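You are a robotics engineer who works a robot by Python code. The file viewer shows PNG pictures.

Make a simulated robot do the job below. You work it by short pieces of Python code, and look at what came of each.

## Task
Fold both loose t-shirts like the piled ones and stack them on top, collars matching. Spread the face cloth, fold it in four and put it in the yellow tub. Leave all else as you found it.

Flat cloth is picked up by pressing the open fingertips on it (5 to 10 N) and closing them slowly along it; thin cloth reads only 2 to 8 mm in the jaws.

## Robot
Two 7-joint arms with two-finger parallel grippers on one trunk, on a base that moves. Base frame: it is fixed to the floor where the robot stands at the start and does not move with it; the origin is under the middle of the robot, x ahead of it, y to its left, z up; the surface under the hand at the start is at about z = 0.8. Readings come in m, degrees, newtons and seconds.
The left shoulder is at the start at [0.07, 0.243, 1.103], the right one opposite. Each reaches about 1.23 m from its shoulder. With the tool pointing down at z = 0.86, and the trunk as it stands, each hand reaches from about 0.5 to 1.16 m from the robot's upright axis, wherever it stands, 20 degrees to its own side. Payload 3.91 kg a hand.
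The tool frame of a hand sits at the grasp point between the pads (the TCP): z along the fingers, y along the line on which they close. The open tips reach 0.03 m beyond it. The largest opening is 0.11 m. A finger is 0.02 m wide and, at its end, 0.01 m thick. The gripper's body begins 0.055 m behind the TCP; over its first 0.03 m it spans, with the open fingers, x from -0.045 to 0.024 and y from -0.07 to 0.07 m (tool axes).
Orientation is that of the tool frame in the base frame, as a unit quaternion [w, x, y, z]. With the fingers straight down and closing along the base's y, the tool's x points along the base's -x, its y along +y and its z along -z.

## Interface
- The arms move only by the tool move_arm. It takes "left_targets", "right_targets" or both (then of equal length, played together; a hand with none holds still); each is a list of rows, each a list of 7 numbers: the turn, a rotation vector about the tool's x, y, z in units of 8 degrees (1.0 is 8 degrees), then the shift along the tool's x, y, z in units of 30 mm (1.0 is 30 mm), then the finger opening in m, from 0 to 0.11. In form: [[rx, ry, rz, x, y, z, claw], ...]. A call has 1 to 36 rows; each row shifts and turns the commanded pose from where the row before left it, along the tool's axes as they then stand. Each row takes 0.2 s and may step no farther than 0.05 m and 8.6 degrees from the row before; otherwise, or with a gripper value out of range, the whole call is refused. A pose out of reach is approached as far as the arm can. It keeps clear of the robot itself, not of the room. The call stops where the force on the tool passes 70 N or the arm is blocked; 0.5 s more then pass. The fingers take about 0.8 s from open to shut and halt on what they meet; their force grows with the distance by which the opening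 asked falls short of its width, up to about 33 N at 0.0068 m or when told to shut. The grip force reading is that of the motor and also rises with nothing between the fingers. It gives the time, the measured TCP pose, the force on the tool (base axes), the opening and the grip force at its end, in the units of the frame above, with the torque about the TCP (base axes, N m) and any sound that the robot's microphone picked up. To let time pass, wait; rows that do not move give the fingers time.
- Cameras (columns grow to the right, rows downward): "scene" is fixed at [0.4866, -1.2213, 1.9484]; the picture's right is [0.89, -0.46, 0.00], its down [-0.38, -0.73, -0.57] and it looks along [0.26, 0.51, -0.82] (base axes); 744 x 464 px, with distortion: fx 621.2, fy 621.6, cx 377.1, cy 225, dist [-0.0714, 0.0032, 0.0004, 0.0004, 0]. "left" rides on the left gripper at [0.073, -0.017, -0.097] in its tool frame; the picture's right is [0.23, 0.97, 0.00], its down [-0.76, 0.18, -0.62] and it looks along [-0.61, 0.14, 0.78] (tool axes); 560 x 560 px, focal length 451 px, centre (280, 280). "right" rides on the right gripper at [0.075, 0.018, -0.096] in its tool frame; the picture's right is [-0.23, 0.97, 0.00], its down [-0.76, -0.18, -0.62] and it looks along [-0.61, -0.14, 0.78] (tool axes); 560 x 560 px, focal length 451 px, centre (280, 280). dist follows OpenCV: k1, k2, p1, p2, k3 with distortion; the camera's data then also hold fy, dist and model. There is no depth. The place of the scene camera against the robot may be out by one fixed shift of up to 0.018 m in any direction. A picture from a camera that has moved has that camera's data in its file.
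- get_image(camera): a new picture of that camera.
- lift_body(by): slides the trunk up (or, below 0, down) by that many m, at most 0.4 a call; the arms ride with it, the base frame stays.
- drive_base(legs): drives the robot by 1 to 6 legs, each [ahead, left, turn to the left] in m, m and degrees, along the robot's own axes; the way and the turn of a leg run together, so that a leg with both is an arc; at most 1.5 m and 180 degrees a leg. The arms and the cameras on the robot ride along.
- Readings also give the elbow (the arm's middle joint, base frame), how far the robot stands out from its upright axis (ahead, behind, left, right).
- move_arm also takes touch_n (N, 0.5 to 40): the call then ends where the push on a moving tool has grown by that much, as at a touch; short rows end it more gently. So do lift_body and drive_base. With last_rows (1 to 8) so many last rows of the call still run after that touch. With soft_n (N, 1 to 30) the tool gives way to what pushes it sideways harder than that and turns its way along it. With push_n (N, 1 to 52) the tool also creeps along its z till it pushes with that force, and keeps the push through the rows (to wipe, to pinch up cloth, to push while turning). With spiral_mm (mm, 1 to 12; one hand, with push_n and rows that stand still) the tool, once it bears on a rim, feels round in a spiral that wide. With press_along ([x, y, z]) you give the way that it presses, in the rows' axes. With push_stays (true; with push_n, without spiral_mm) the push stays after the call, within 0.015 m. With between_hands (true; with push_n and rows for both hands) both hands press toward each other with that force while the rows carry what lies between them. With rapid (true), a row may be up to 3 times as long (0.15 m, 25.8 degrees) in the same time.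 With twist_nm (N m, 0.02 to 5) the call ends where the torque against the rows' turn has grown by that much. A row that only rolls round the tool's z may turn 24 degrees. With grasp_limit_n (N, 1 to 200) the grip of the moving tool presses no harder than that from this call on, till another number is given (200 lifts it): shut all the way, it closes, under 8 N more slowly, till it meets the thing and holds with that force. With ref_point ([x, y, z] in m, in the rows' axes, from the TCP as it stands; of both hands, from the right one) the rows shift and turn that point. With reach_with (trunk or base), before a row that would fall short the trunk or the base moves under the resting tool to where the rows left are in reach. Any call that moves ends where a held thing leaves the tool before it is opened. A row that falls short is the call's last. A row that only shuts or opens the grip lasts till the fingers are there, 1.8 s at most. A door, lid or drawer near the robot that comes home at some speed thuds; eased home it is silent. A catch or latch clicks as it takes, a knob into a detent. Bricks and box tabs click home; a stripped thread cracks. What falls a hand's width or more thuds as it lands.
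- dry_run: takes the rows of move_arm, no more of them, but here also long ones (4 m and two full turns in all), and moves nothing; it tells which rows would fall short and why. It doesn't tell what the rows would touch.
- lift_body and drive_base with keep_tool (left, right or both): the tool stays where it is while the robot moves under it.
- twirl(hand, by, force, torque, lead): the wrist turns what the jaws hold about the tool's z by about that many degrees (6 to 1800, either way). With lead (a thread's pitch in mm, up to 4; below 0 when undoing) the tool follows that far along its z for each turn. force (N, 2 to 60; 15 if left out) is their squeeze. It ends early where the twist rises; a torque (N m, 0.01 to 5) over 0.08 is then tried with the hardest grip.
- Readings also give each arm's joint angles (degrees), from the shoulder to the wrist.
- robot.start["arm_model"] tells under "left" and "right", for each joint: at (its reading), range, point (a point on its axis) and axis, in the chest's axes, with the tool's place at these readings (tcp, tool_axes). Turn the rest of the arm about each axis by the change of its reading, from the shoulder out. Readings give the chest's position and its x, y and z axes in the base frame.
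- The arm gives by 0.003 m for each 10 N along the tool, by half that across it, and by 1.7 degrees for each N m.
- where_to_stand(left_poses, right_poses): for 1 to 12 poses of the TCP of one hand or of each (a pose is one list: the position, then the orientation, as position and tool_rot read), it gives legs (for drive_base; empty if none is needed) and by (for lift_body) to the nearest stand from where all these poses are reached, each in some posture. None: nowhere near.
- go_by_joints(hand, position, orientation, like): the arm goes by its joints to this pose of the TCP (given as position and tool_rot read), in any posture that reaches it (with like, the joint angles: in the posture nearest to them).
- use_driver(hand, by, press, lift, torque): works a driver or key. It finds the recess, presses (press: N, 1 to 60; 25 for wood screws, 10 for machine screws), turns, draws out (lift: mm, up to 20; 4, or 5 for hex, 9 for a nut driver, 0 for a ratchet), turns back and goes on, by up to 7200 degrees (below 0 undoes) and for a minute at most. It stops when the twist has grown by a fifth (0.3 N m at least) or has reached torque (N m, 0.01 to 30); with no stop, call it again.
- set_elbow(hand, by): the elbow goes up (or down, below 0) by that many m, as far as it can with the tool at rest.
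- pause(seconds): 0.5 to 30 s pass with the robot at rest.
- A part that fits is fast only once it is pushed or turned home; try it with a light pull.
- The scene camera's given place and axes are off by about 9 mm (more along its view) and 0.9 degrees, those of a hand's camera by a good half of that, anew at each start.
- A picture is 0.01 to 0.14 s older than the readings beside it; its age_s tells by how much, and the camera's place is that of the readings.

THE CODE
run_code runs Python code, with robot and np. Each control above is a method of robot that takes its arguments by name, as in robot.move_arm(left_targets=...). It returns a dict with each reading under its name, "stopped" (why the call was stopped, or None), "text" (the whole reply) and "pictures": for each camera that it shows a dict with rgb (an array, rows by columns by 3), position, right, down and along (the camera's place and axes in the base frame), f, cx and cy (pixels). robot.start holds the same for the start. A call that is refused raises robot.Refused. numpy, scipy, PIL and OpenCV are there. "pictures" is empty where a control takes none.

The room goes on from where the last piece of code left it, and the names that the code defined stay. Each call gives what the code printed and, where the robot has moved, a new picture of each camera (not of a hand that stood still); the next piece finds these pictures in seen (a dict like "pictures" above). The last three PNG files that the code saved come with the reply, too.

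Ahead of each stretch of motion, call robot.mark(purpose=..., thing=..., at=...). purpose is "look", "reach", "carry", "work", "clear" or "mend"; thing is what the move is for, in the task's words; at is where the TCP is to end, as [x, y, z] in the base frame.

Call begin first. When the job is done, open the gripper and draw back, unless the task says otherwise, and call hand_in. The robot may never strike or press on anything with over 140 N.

Request:
begin()

```text
The code runs in /workdir/runs/start0.
time_s: 0.0
left_position: [0.8103, -0.1167, 1.0275]
left_tool_rot: [0.0, 0.0, 1.0, 0.001]
left_ft_force: [0.0, 0.0, 0.0]
left_moment: [0.0, 0.0, 0.0]
left_opening: 0.1102
left_finger_force: 0.0
left_joint angles: [101.2, 14.6, -92.3, 84.4, -79.7, 91.2, -110.4]
left_elbow: [0.593, 0.343, 1.205]
right_position: [0.5055, -0.5265, 1.0488]
right_tool_rot: [-0.001, 0.001, 1.0, 0.001]
right_ft_force: [0.0, 0.0, 0.0]
right_moment: [0.0, 0.0, 0.0]
right_opening: 0.1102
right_finger_force: 0.2
right_joint angles: [17.2, 109.0, -10.3, 127.4, 108.8, -84.9, 32.1]
right_elbow: [0.055, -0.756, 1.276]
trunk travel left (down, up): [-0.548, 0.392]
robot x, y, heading: [0.0003, -0.0041, -0.3]
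stands out: [0.86, 0.27, 0.42, 0.86]
chest position: [0.0088, -0.0046, 1.1024]
chest axes: [[1.0, 0.0, -0.008], [0.0, 1.0, 0.0042], [0.008, -0.0042, 1.0]]
at 0 s; pictures: scene, right, left
```

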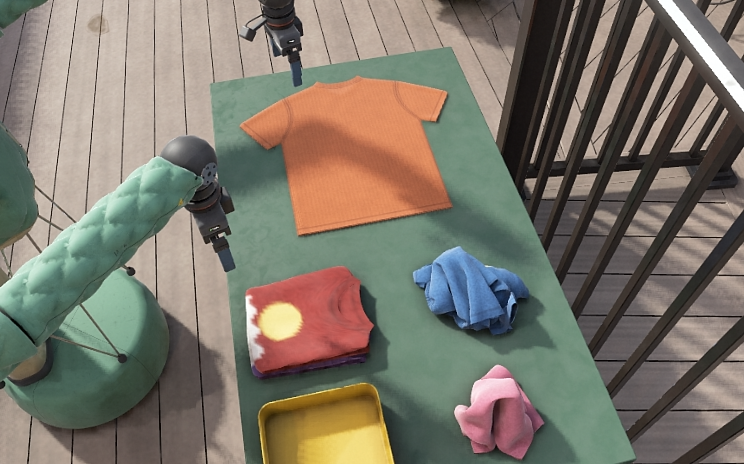

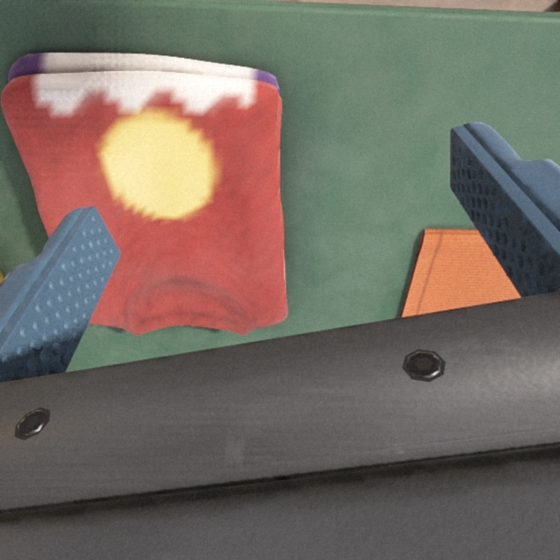

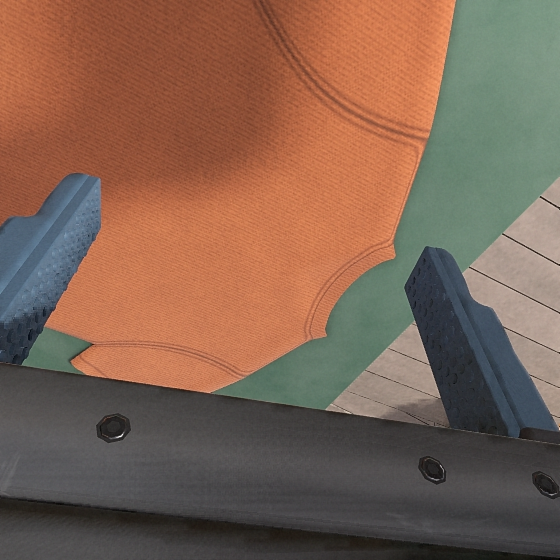

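```python
import numpy as np, cv2
from PIL import Image
print(robot.start.keys())
for k,v in robot.start['pictures'].items():
    print(k,{a:(b if a!='rgb' else b.shape) for a,b in v.items()})
print(robot.start['arm_model'])
im=robot.start['pictures']['scene']['rgb']
Image.fromarray(im).resize((1860,1160),Image.LANCZOS).save('s0.png')
Image.fromarray(im[230:464,200:620]).resize((1680,936),Image.LANCZOS).save('s1.png')
print([m for m in dir(robot) if not m.startswith('_')])
```

```text
dict_keys(['stopped', 'text', 'time_s', 'left_position', 'left_tool_rot', 'left_ft_force', 'left_moment', 'left_opening', 'left_finger_force', 'left_joint angles', 'left_elbow', 'right_position', 'right_tool_rot', 'right_ft_force', 'right_moment', 'right_opening', 'right_finger_force', 'right_joint angles', 'right_elbow', 'trunk travel left (down, up)', 'robot x, y, heading', 'stands out', 'chest position', 'chest axes', 'pictures', 'arm_model'])
scene {'position': array([ 0.4866, -1.2213,  1.9484]), 'right': array([ 0.8893, -0.4573,  0.    ]), 'down': array([-0.3754, -0.7299, -0.5712]), 'along': array([ 0.2612,  0.508 , -0.8208]), 'f': 621.2, 'cx': 377.1, 'cy': 225.0, 'fy': 621.6, 'dist': array([-0.0714,  0.0032,  0.0004,  0.0004,  0.    ]), 'model': 'radial', 'age_s': 0.058, 'rgb': (464, 744, 3)}
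right {'position': array([ 0.4307, -0.5087,  1.1445]), 'right': array([0.2282, 0.9736, 0.002 ]), 'down': array([ 0.7622, -0.18  ,  0.6217]), 'along': array([ 0.6057, -0.1404, -0.7832]), 'f': 451.4, 'cx': 280.0, 'cy': 280.0, 'age_s': 0.049, 'rgb': (560, 560, 3)}
left {'position': array([ 0.7372, -0.1328,  1.1247]), 'right': array([-0.2274,  0.9738,  0.0023]), 'down': array([0.7617, 0.1764, 0.6235]), 'along': array([ 0.6067,  0.1436, -0.7818]), 'f': 451.4, 'cx': 280.0, 'cy': 280.0, 'age_s': 0.044, 'rgb': (560, 560, 3)}
{'left': {'at': [101.17, 14.64, -92.35, 84.36, -79.66, 91.22, -110.36], 'range': [[-66.0, 170.0], [-23.0, 147.0], [-147.0, 147.0], [2.0, 144.0], [-164.0, 164.0], [-115.0, 115.0], [-172.0, 172.0]], 'point': [[0.0612, 0.1605, 0.0006], [0.0612, 0.2471, 0.0002], [0.2149, 0.2883, 0.0317], [0.5832, 0.3483, 0.1056], [0.6727, 0.2115, 0.1181], [0.7907, -0.1066, 0.1296], [0.7915, -0.107, 0.0746]], 'axis': [[0.0, -1.0, 0.0042], [-0.2015, 0.0041, 0.9795], [-0.9477, -0.2535, -0.1939], [0.1912, 0.0355, -0.9809], [-0.3473, 0.9371, -0.0338], [0.9374, 0.3479, 0.0124], [-0.016, 0.0074, 0.9998]], 'slides': [False, False, False, False, False, False, False], 'tcp': [0.7937, -0.108, -0.0604], 'tool_axes': [[-0.9999, 0.0001, -0.016], [0.0002, 1.0, -0.0074], [0.016, -0.0074, -0.9998]]}, 'right': {'at': [17.23, 108.98, -10.25, 127.4, 108.75, -84.89, 32.13], 'range': [[-66.0, 170.0], [-23.0, 147.0], [-147.0, 147.0], [2.0, 144.0], [-164.0, 164.0], [-115.0, 115.0], [-172.0, 172.0]], 'point': [[0.0612, -0.1512, 0.0019], [0.0612, -0.2378, 0.0022], [0.0451, -0.391, 0.0532], [0.0444, -0.7506, 0.1772], [0.1988, -0.6954, 0.1767], [0.4858, -0.5162, 0.1494], [0.4866, -0.5166, 0.0944]], 'axis': [[0.0, -1.0, 0.0042], [-0.9527, -0.0012, -0.3038], [-0.0989, -0.9443, 0.3139], [-0.1132, 0.3241, 0.9392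], [0.8454, 0.528, -0.0803], [0.5307, -0.8475, 0.0141], [0.0149, -0.0073, -0.9999]], 'slides': [False, False, False, False, False, False, False], 'tcp': [0.4886, -0.5176, -0.0405], 'tool_axes': [[-0.9999, 0.0012, -0.0149], [0.0013, 1.0, -0.0073], [0.0149, -0.0073, -0.9999]]}}
['Refused', 'start']
at 0 s; pictures: s0.png, s1.png
```

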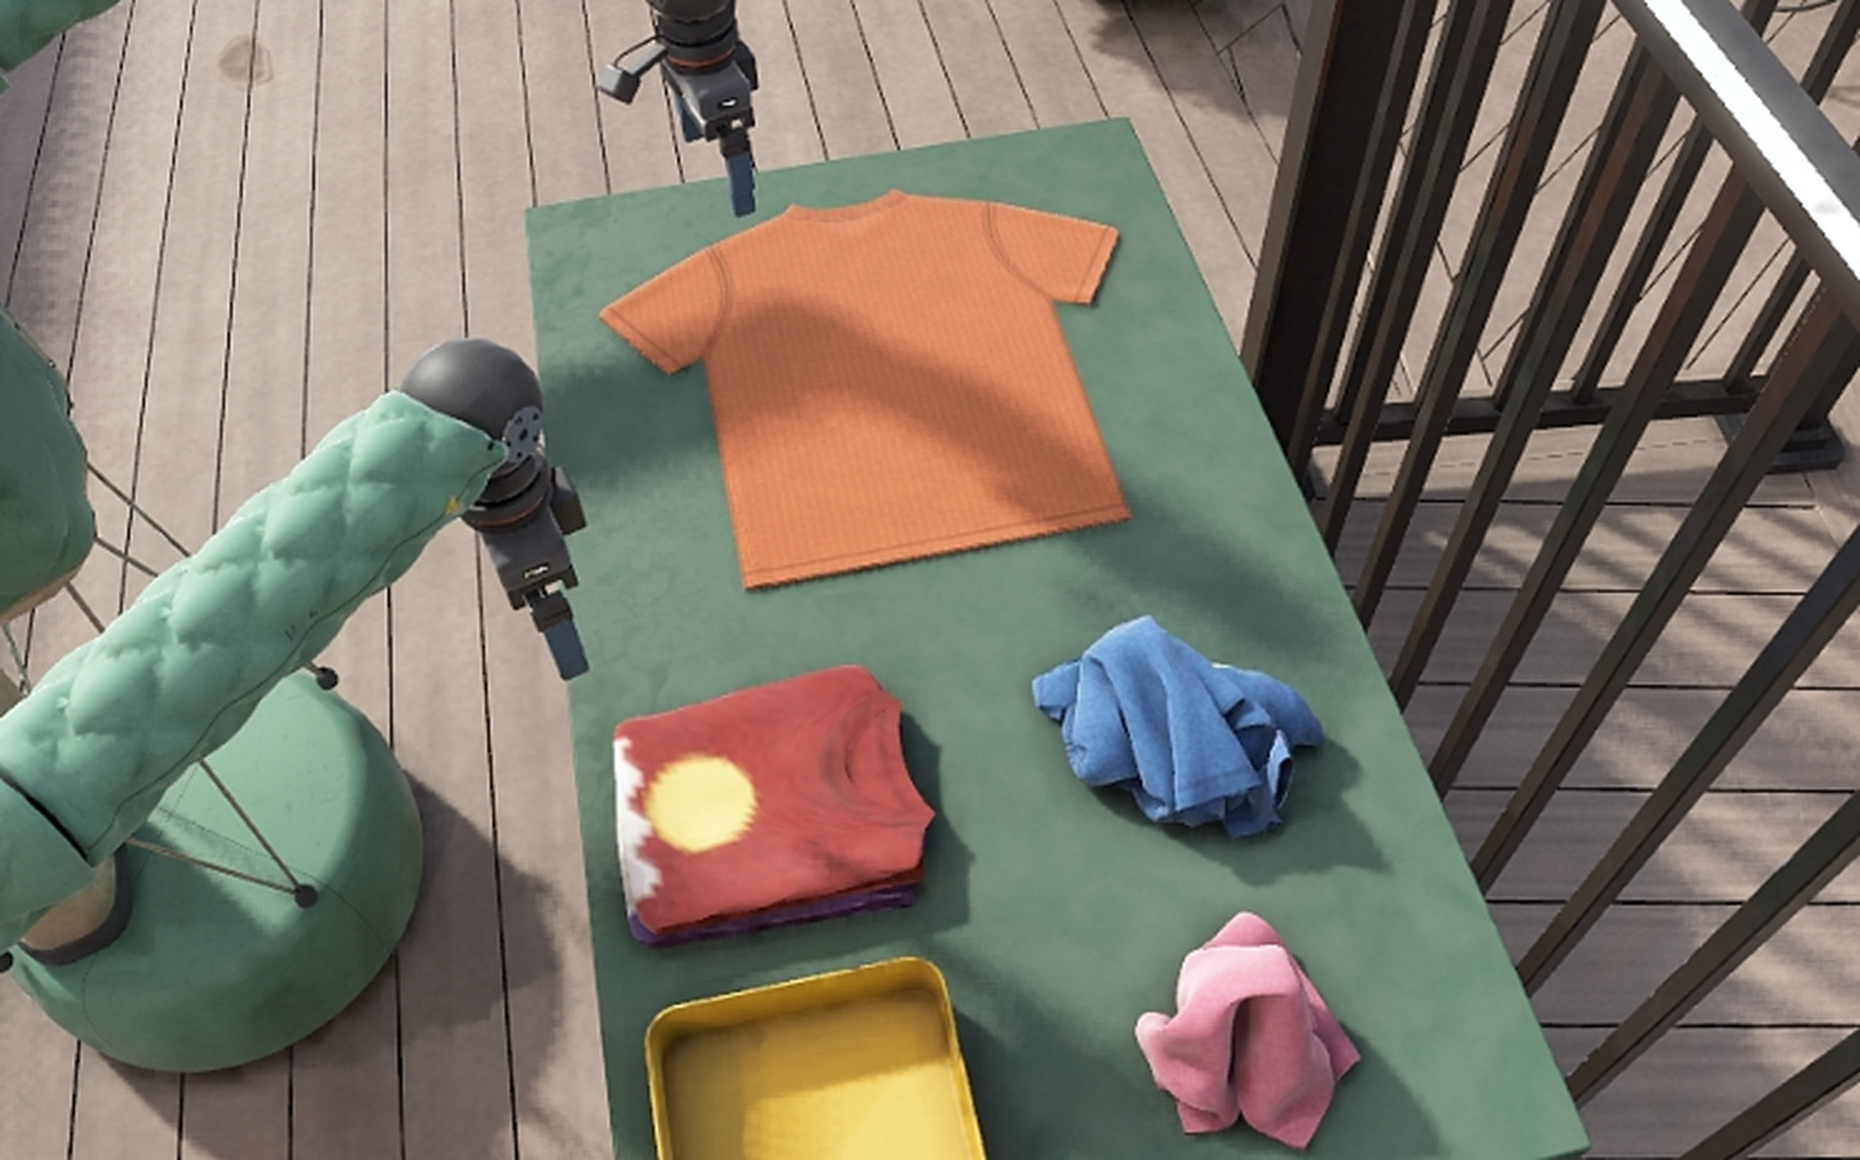

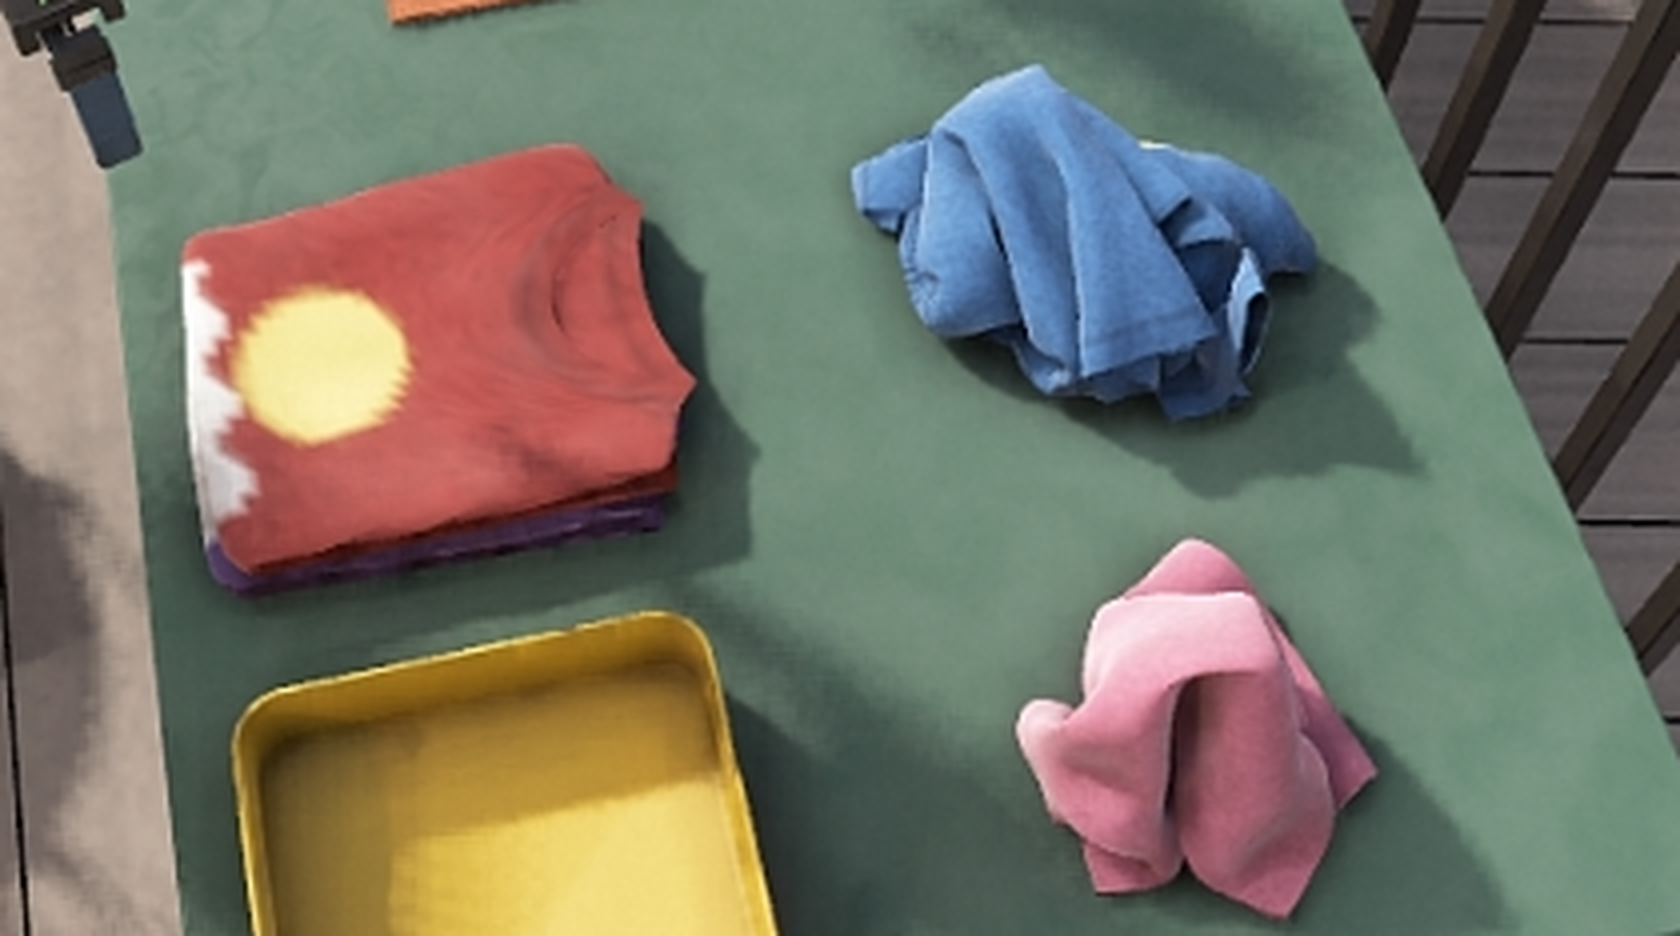

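```python
from scipy.spatial.transform import Rotation as Rot
from PIL import ImageDraw
def proj(cam,P):
    P=np.atleast_2d(np.asarray(P,float)); d=P-cam['position']
    z=d@cam['along']; x=d@cam['right']/z; y=d@cam['down']/z
    if 'dist' in cam:
        k1,k2,p1,p2,k3=cam['dist']; r2=x*x+y*y; r2=np.minimum(r2,3)
        s=1+k1*r2+k2*r2*r2+k3*r2**3
        x,y=x*s+2*p1*x*y+p2*(r2+2*x*x), y*s+p1*(r2+2*y*y)+2*p2*x*y
    uv=np.stack([cam['f']*x+cam['cx'],cam.get('fy',cam['f'])*y+cam['cy']],1)
    uv[z<=0]=-1e4
    return uv
def ray(cam,u,v):
    if 'dist' in cam:
        K=np.array([[cam['f'],0,cam['cx']],[0,cam['fy'],cam['cy']],[0,0,1]])
        x,y=cv2.undistortPoints(np.array([[[u,v]]],float),K,np.array(cam['dist']))[0,0]
    else: x,y=(u-cam['cx'])/cam['f'],(v-cam['cy'])/cam['f']
    d=cam['along']+x*cam['right']+y*cam['down']; return d/np.linalg.norm(d)
def unproj(cam,u,v,z=0.8):
    d=ray(cam,u,v); return cam['position']+d*(z-cam['position'][2])/d[2]
def tri(obs):
    A=np.zeros((3,3)); b=np.zeros(3)
    for cam,u,v in obs:
        d=ray(cam,u,v); M=np.eye(3)-np.outer(d,d); A+=M; b+=M@cam['position']
    p=np.linalg.solve(A,b)
    return p,[float(np.linalg.norm(np.cross(ray(c,u,v),p-c['position']))) for c,u,v in obs]
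def ortho(cam,x0,x1,y0,y1,z=0.8,res=0.001,name=None,grid=0.05,marks=()):
    # picture: right = +x, up = +y
    xs=np.arange(x0,x1,res); ys=np.arange(y1,y0,-res)
    X,Y=np.meshgrid(xs,ys); P=np.stack([X.ravel(),Y.ravel(),np.full(X.size,z)],1)
    uv=proj(cam,P).astype(np.float32)
    o=cv2.remap(cam['rgb'],uv[:,0].reshape(X.shape),uv[:,1].reshape(X.shape),cv2.INTER_CUBIC)
    raw=o.copy()
    if name:
        im=Image.fromarray(o); d=ImageDraw.Draw(im,'RGBA')
        if grid:
            for gx in np.arange(np.ceil(x0/grid)*grid,x1,grid):
                d.line([((gx-x0)/res,0),((gx-x0)/res,len(ys))],fill=(255,255,255,70)); d.text(((gx-x0)/res+2,2),'%.2f'%gx,fill=(255,255,0,255))
            for gy in np.arange(np.ceil(y0/grid)*grid,y1,grid):
                d.line([(0,(y1-gy)/res),(len(xs),(y1-gy)/res)],fill=(255,255,255,70)); d.text((2,(y1-gy)/res+2),'%.2f'%gy,fill=(255,255,0,255))
        for m in marks:
            a,b=(m[0]-x0)/res,(y1-m[1])/res; d.ellipse([a-4,b-4,a+4,b+4],outline=(0,255,255,255))
        im.save(name)
    return raw
S0=robot.start['pictures']
ortho(S0['scene'],0.3,1.5,-1.15,0.35,name='o0.png');
ortho(S0['right'],0.4,1.0,-0.85,-0.25,res=0.0006,name='o1.png');
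ortho(S0['left'],0.6,1.3,-0.4,0.3,res=0.0007,name='o2.png');
```

```text
at 0 s; pictures: o0.png, o1.png, o2.png
```

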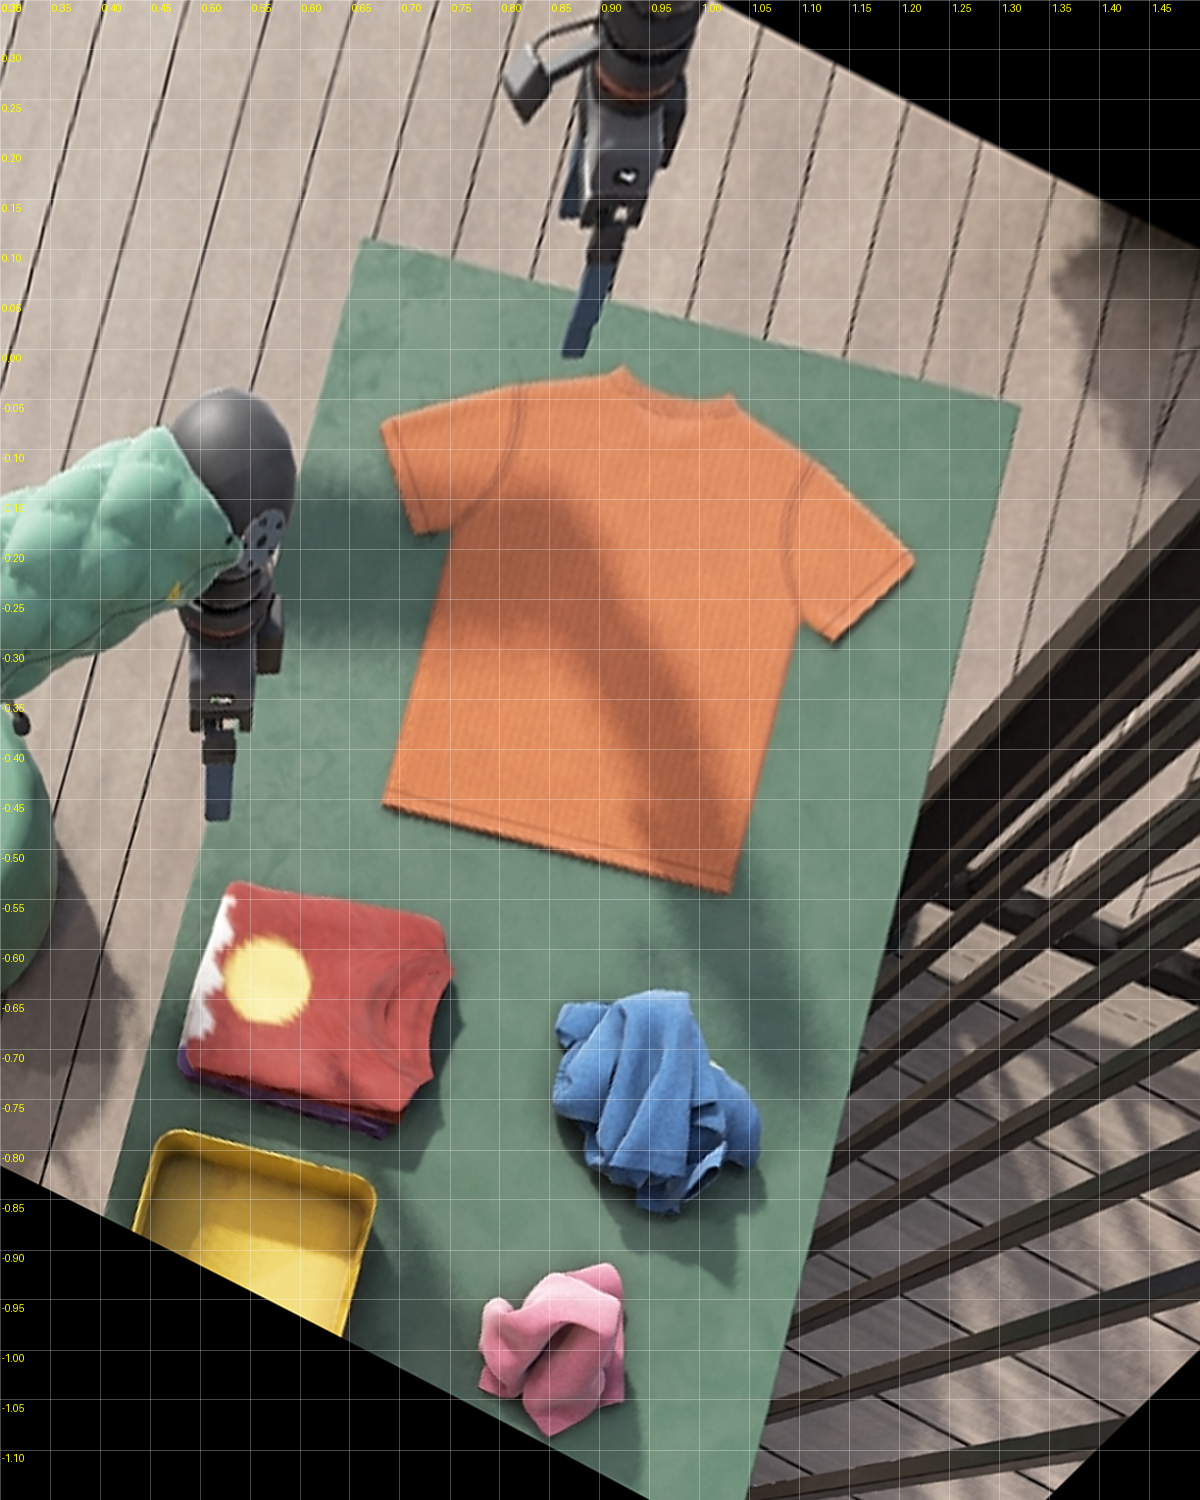

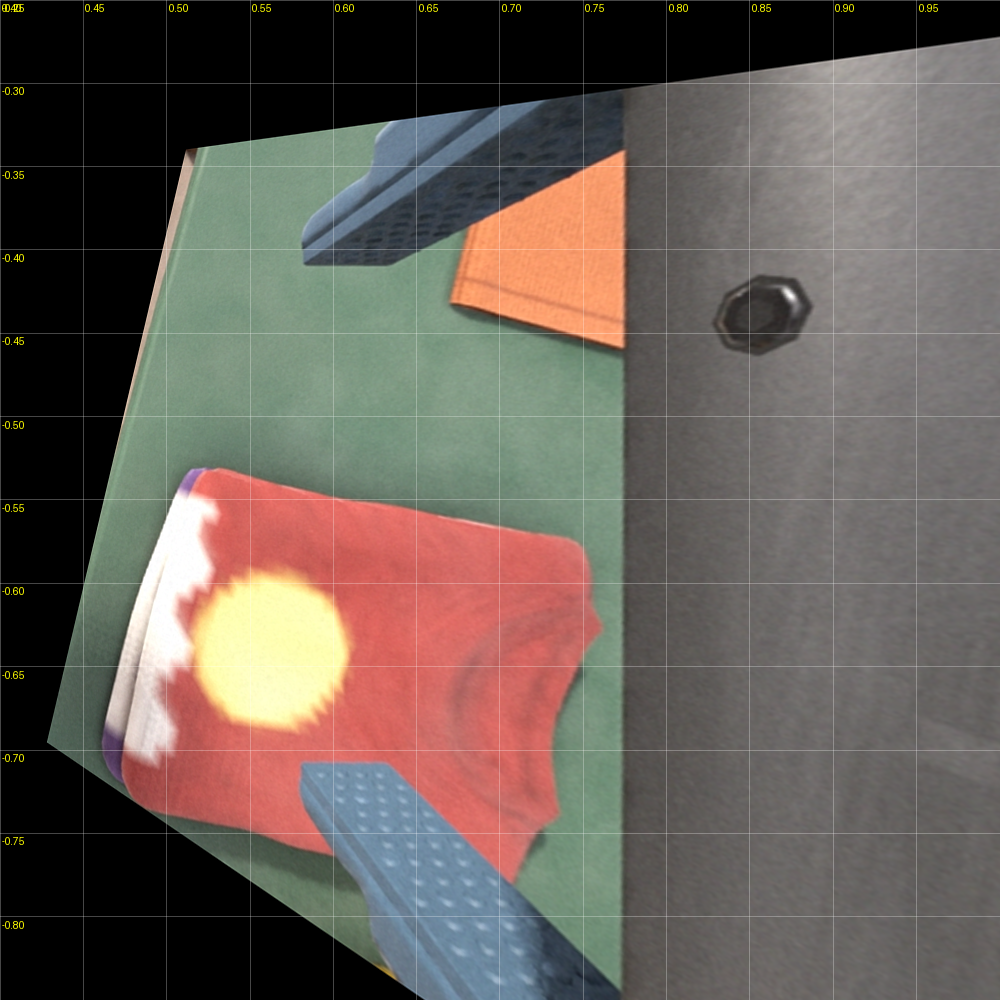

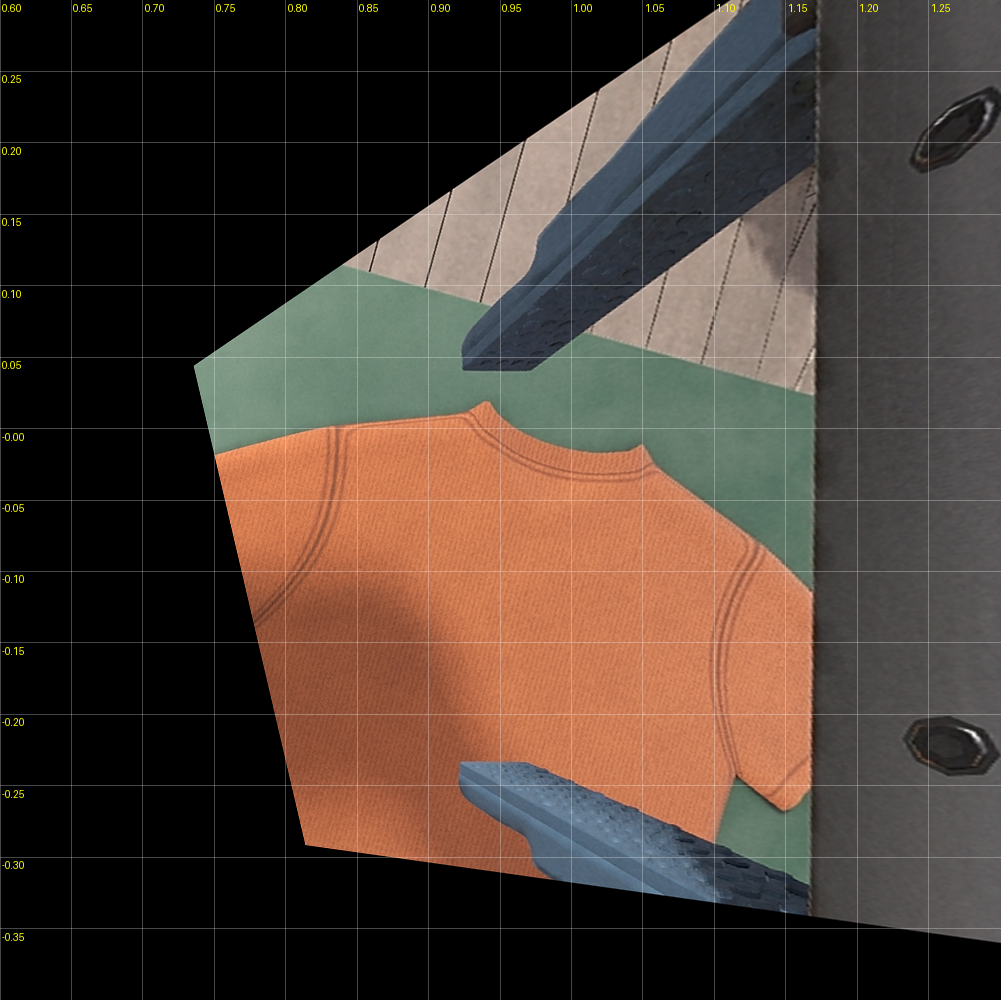

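```python
def q2R(q): return Rot.from_quat([q[1],q[2],q[3],q[0]]).as_matrix()
def R2q(R):
    q=Rot.from_matrix(R).as_quat(); return [q[3],q[0],q[1],q[2]]
def crop(cam,u0,v0,w,h,s,name=None,pts=(),step=10):
    im=Image.fromarray(cam['rgb'][v0:v0+h,u0:u0+w]).resize((int(w*s),int(h*s)),Image.BICUBIC); d=ImageDraw.Draw(im,'RGBA')
    if step:
        for u in range(-(-u0//step)*step,u0+w,step):
            d.line([((u-u0+.5)*s,0),((u-u0+.5)*s,8)],fill=(255,255,0,255)); d.text(((u-u0+.5)*s+2,8),str(u),fill=(255,255,0,255))
        for v in range(-(-v0//step)*step,v0+h,step):
            d.line([(0,(v-v0+.5)*s),(8,(v-v0+.5)*s)],fill=(255,255,0,255)); d.text((10,(v-v0+.5)*s-4),str(v),fill=(255,255,0,255))
    for p in pts:
        a,b=(p[0]-u0+.5)*s,(p[1]-v0+.5)*s; d.ellipse([a-3,b-3,a+3,b+3],outline=(0,255,255,255))
    if name: im.save(name)
    return im
st=robot.start
def tips(r,h):
    p=np.array(r[h+'_position']);R=q2R(r[h+'_tool_rot']);o=r[h+'_opening']/2
    return np.array([p+R@np.array([sx*0.01,sy*(o+t),0.03]) for sy in(-1,1) for t in (0,0.01) for sx in (-1,1)])
pl=proj(S0['scene'],tips(st,'left'));pr=proj(S0['scene'],tips(st,'right'))
print(pl,pr)
a=crop(S0['scene'],240,20,130,90,8,pts=pl);b=crop(S0['scene'],180,200,130,90,8,pts=pr)
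o=Image.new('RGB',(1040,1440));o.paste(a,(0,0));o.paste(b,(0,720));o.save('a.png')
crop(S0['left'],0,0,560,440,2.5,'b.png',pts=proj(S0['left'],tips(st,'left')),step=20)
crop(S0['right'],0,0,560,440,2.5,'c.png',pts=proj(S0['right'],tips(st,'right')),step=20)
```

```text
[[296.363428    71.46666943]
 [288.20193402  74.23293378]
 [298.07626753  74.11346871]
 [289.88935181  76.89965863]
 [278.34428494  43.6285099 ]
 [270.45587246  46.18972294]
 [276.78349977  41.2177632 ]
 [268.91922879  43.76160874]] [[226.41676577 255.13461245]
 [215.70996328 259.48891034]
 [228.2898908  259.42867286]
 [217.54010165 263.82130555]
 [206.96578481 210.35832911]
 [196.71741373 214.32118655]
 [205.30306508 206.51483841]
 [195.09491604 210.44481913]]
at 0 s; pictures: a.png, b.png, c.png
```

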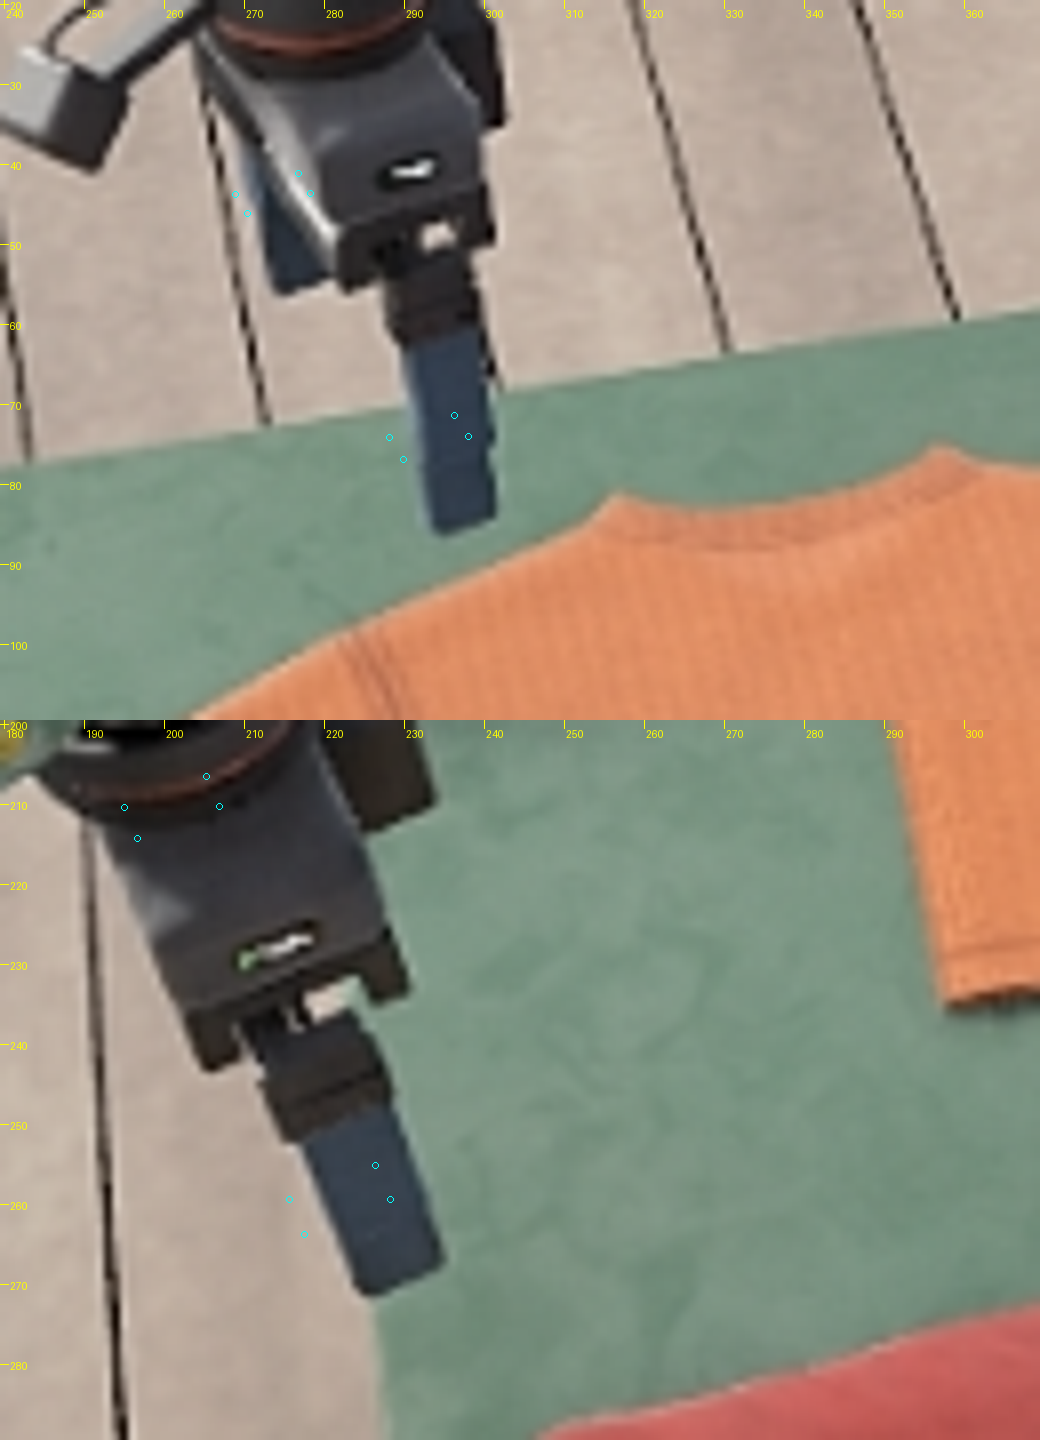

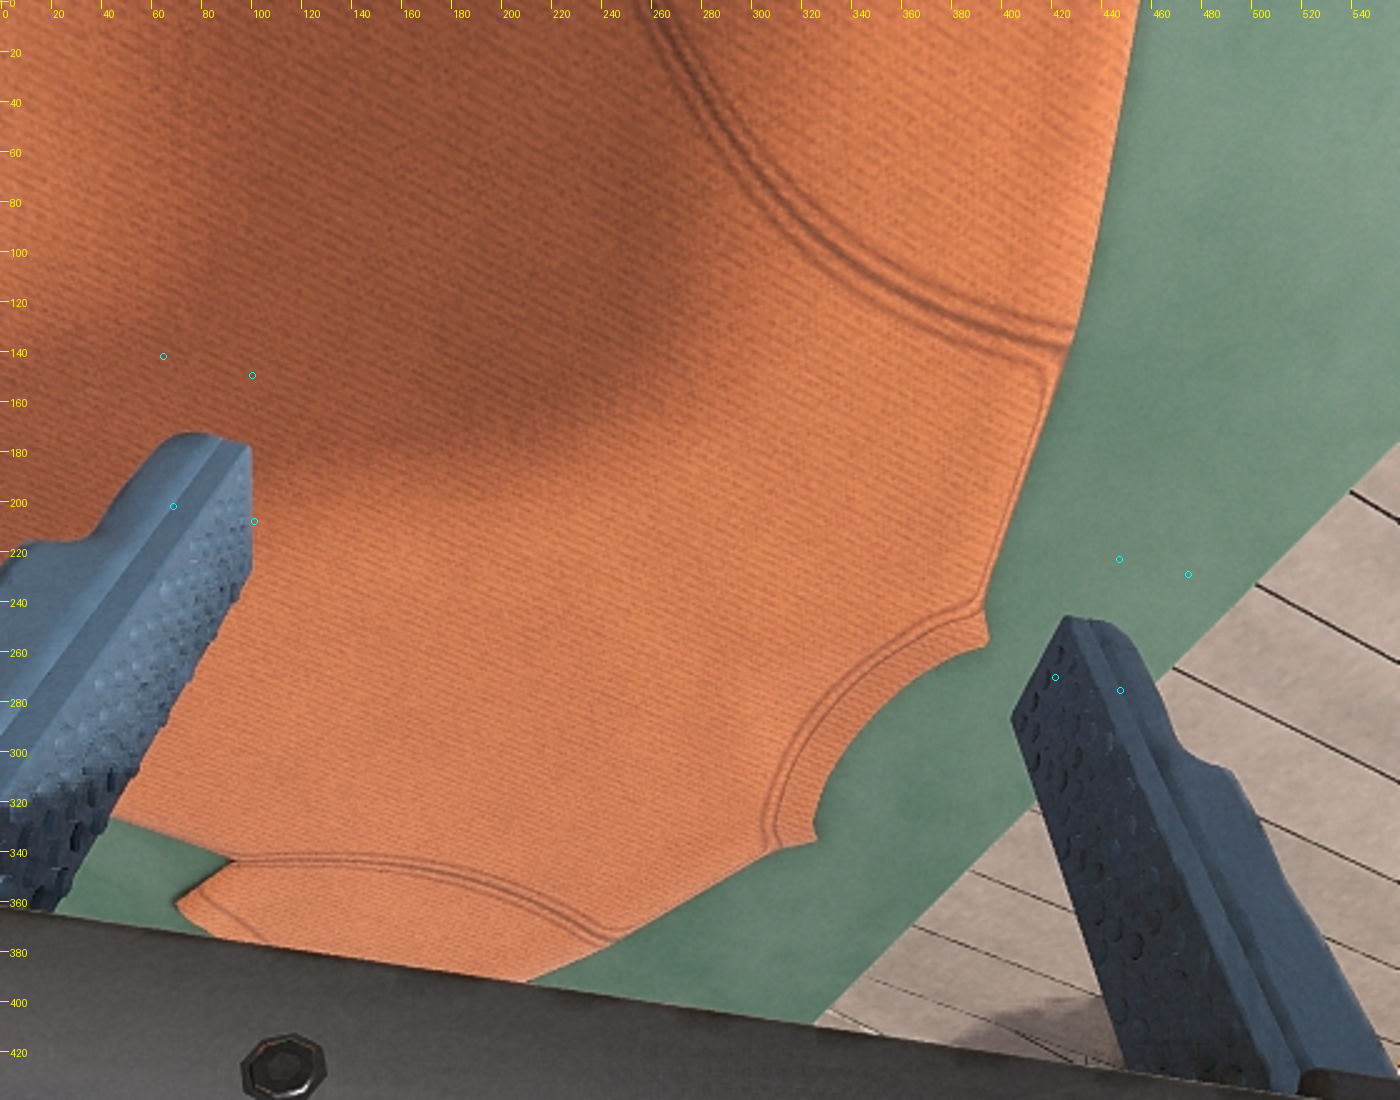

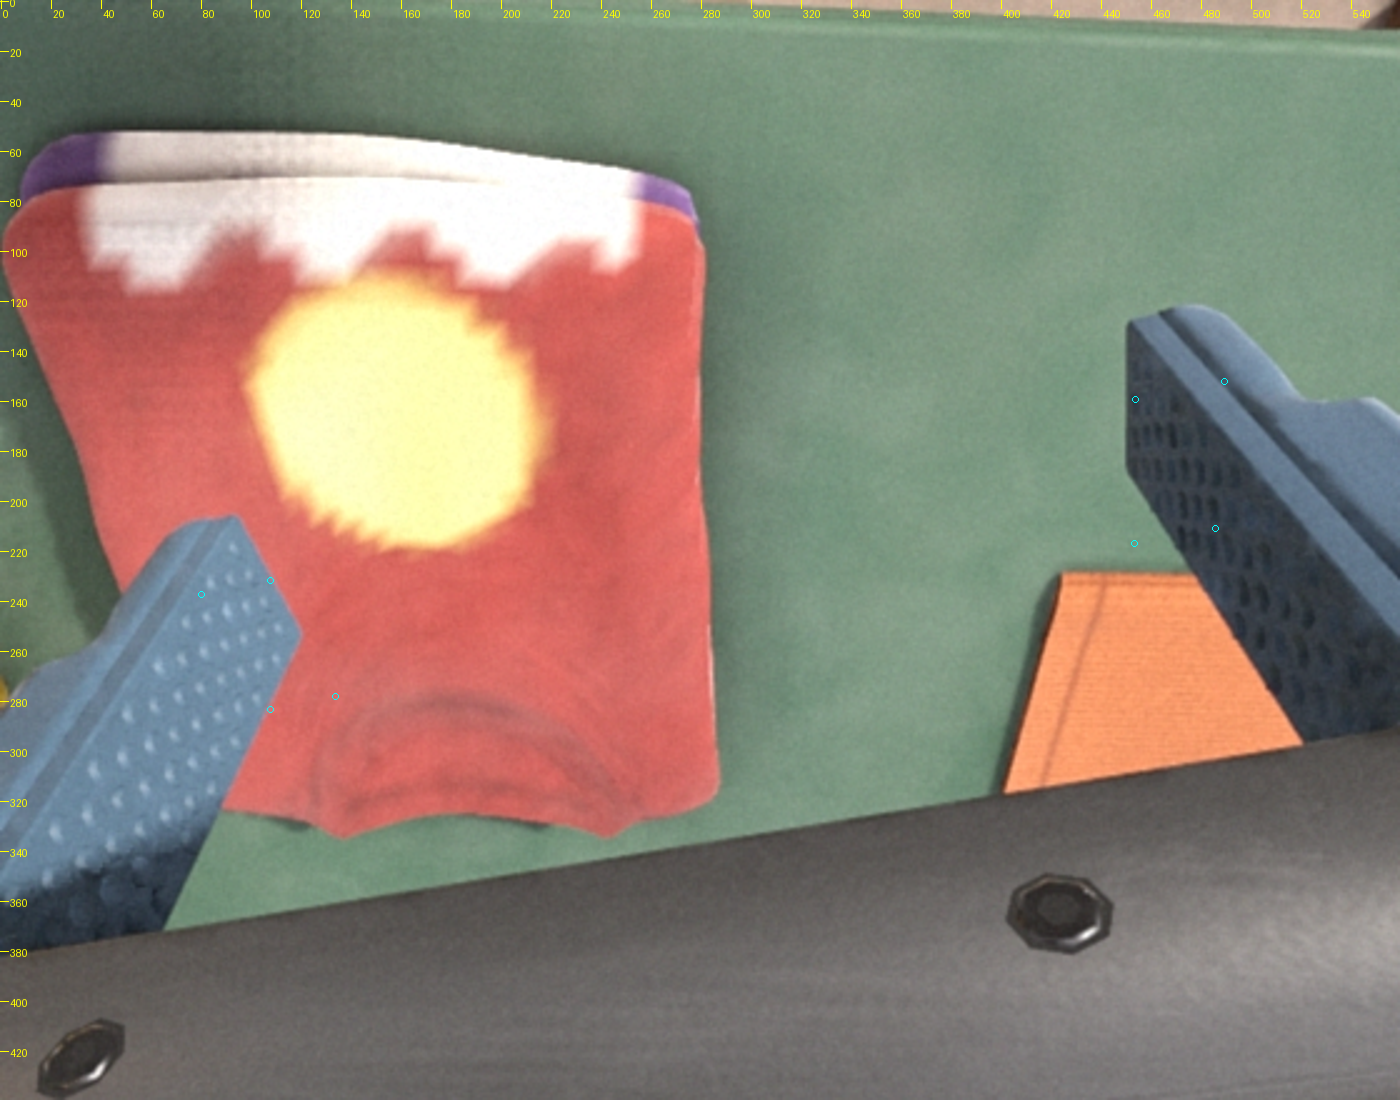

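```python
from scipy.optimize import least_squares
def corr(cam,p,Rt=None):
    # p: 3 shift,3 rotvec; in base axes for the scene, tool axes for a hand
    c=dict(cam); M=np.eye(3) if Rt is None else Rt
    c['position']=cam['position']+M@p[:3]; R=Rot.from_rotvec(M@p[3:]).as_matrix()
    for k in('right','down','along'): c[k]=R@cam[k]
    return c
def tp(r,h,v): return np.array(r[h+'_position'])+q2R(r[h+'_tool_rot'])@np.array(v)
o=0.0551
known=[('left',tp(st,'left',[.01,-o,.03]),(100,177),2),('left',tp(st,'left',[-.01,-o,.03]),(100,229),2),
('left',tp(st,'left',[.01,o,.03]),(426,245.5),2),('left',tp(st,'left',[-.01,o,.03]),(403.5,287),2),
('right',tp(st,'right',[.01,-o,.03]),(94.5,205.5),2),('right',tp(st,'right',[-.01,-o,.03]),(120.5,253),2),
('right',tp(st,'right',[.01,o,.03]),(450,127),2),('right',tp(st,'right',[-.01,o,.03]),(450,187.5),2),
('scene',tp(st,'left',[.01,-o-.009,.03]),(293.5,86.3),.7),('scene',tp(st,'left',[-.01,-o-.009,.03]),(301.7,83.7),.7),
('scene',tp(st,'left',[.01,o,.03]),(274,56.3),.7),
('scene',tp(st,'right',[.01,-o-.009,.03]),(224.7,271.8),.7),('scene',tp(st,'right',[-.01,-o-.009,.03]),(235.2,267.7),.7)]
pairs=[((316.5,81.3),'left',(395,257.5)),((357,75),'left',(326,336)),((420.5,120),'left',(93,343.5)),((435.7,121.2),'left',(70,361)),((297.5,235.5),'right',(424,228.5))]
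free=[((373.8,325.3),'right',(137,334.5)),((360,281),'right',(243,334.5)),((280.2,321.2),'right',(159,164))]
def cams(x): return {'scene':corr(S0['scene'],x[:6]),'left':corr(S0['left'],x[6:12],q2R(st['left_tool_rot'])),'right':corr(S0['right'],x[12:18],q2R(st['right_tool_rot']))}
def res(x):
    C=cams(x);r=[]
    for c,P,uv,s in known: r+=list((proj(C[c],P)[0]-uv)/s)
    for uv,h,uv2 in pairs: r+=list((proj(C['scene'],unproj(C[h],*uv2,z=x[18]))[0]-uv)/.8)
    for uv,h,uv2 in free: r.append(tri([(C['scene'],*uv),(C[h],*uv2)])[1][0]/0.001)
    r+=list(x[:3]/.012)+list(x[3:6]/.012)+list(x[6:9]/.005)+list(x[9:12]/.008)+list(x[12:15]/.005)+list(x[15:18]/.008)+[(x[18]-.805)/.01]
    return np.array(r)
sol=least_squares(res,np.r_[np.zeros(18),.8],x_scale=.01);CX=sol.x
print(np.round(CX,4));print(np.round(sol.fun,1))
C=cams(CX)
for uv,h,uv2 in free: print(tri([(C['scene'],*uv),(C[h],*uv2)]))
ZT=CX[18]
ortho(C['scene'],0.3,1.5,-1.15,0.35,z=ZT,name='o0.png');
```

```text
[-9.30e-03 -1.80e-03  1.02e-02  1.31e-02  9.00e-04 -6.80e-03  1.08e-02
  1.70e-03 -3.20e-03  3.90e-03 -0.00e+00 -2.80e-03 -9.20e-03  2.00e-04
 -1.60e-03 -1.70e-03 -2.20e-03 -1.80e-03  8.01e-01]
[-0.2 -0.3  0.2  0.2  0.2 -0.5  0.1  0.4 -0.3 -0.7  0.5  0.6  0.  -0.3
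 -0.2  0.6  0.1  0.1 -0.1 -0.2  0.2  0.2 -0.1  0.3 -0.  -0.2  0.2 -0.4
  0.1  0.  -0.7 -0.3  0.3  0.3  0.4  0.   0.   0.5  1.1 -0.8 -0.2  0.8
  1.1  0.1 -0.6  2.2  0.3 -0.6  0.5 -0.  -0.4 -1.8  0.  -0.3 -0.2 -0.3
 -0.2 -0.4]
(array([ 0.72387793, -0.72027948,  0.82577264]), [1.3625443955983412e-05, 1.362544395571459e-05])
(array([ 0.74538346, -0.61632777,  0.82828858]), [0.0005040043544533557, 0.0005040043544531067])
(array([ 0.55885361, -0.62660739,  0.82970258]), [0.0010689873840511476, 0.0010689873840512144])
at 0 s; pictures: o0.png
```

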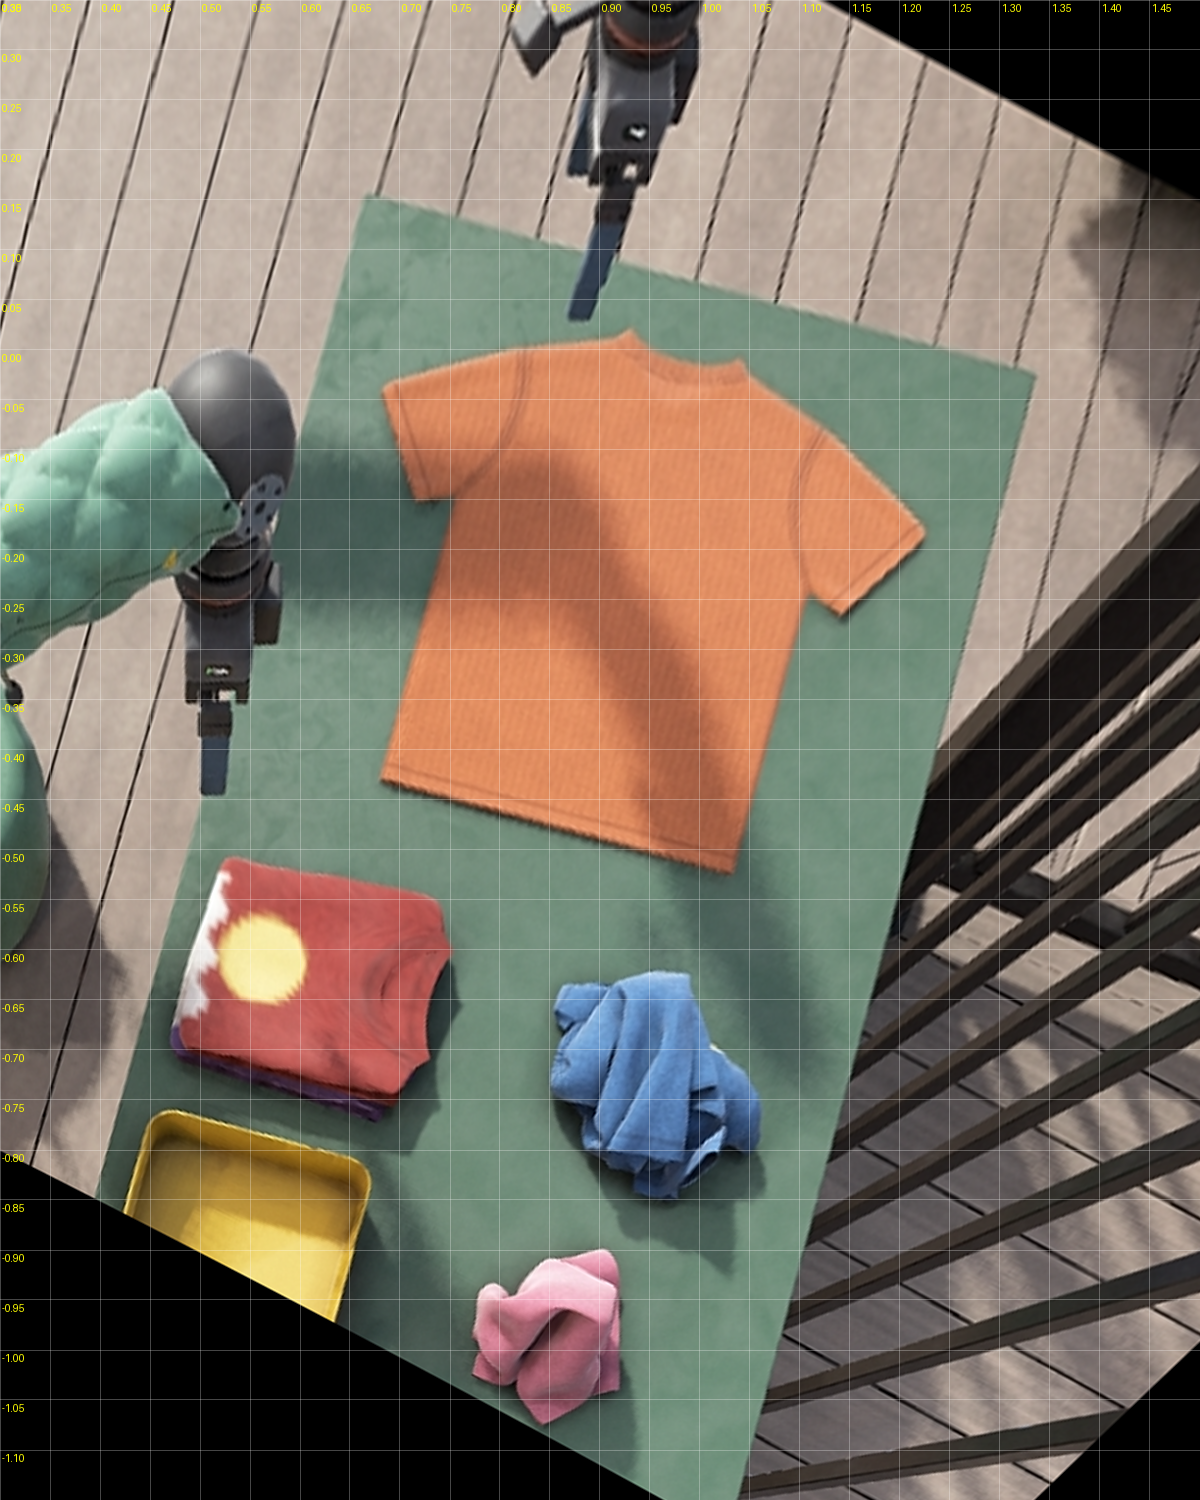

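```python
TH=np.radians(-15.15); RT=Rot.from_euler('z',TH).as_matrix()  # table -> base
def toT(p): return RT.T@np.asarray(p,float)
def toB(p): return RT@np.asarray(p,float)
def camT(name,cam):
    if name=='scene': c=corr(cam,CX[:6])
    else:
        c0=S0[name]; A0=np.stack([c0['right'],c0['down'],c0['along']],1); A=np.stack([cam['right'],cam['down'],cam['along']],1)
        Rt=A@np.linalg.inv(A0)@q2R(st[name+'_tool_rot'])
        c=corr(cam,CX[6:12] if name=='left' else CX[12:18],Rt)
    for k in('position','right','down','along'): c[k]=toT(c[k])
    return c
def snap(n='scene'):
    r=robot.get_image(camera=n); return camT(n,r['pictures'][n])
ZT=0.8
sc0=camT('scene',S0['scene'])
ortho(sc0,0.55,1.35,-0.3,0.36,z=0.803,res=0.0006,name='a.png')
ortho(sc0,0.55,1.35,-0.9,-0.25,z=0.828,res=0.0006,name='b.png')
ortho(camT('right',S0['right']),0.55,0.95,-0.65,-0.2,z=0.828,res=0.0005,name='c.png')
print(toT(st['left_position']),toT(st['right_position']))
```

```text
[0.81263716 0.09912534 1.0275    ] [ 0.62553048 -0.37609058  1.0488    ]
at 0 s; pictures: a.png, b.png, c.png
```

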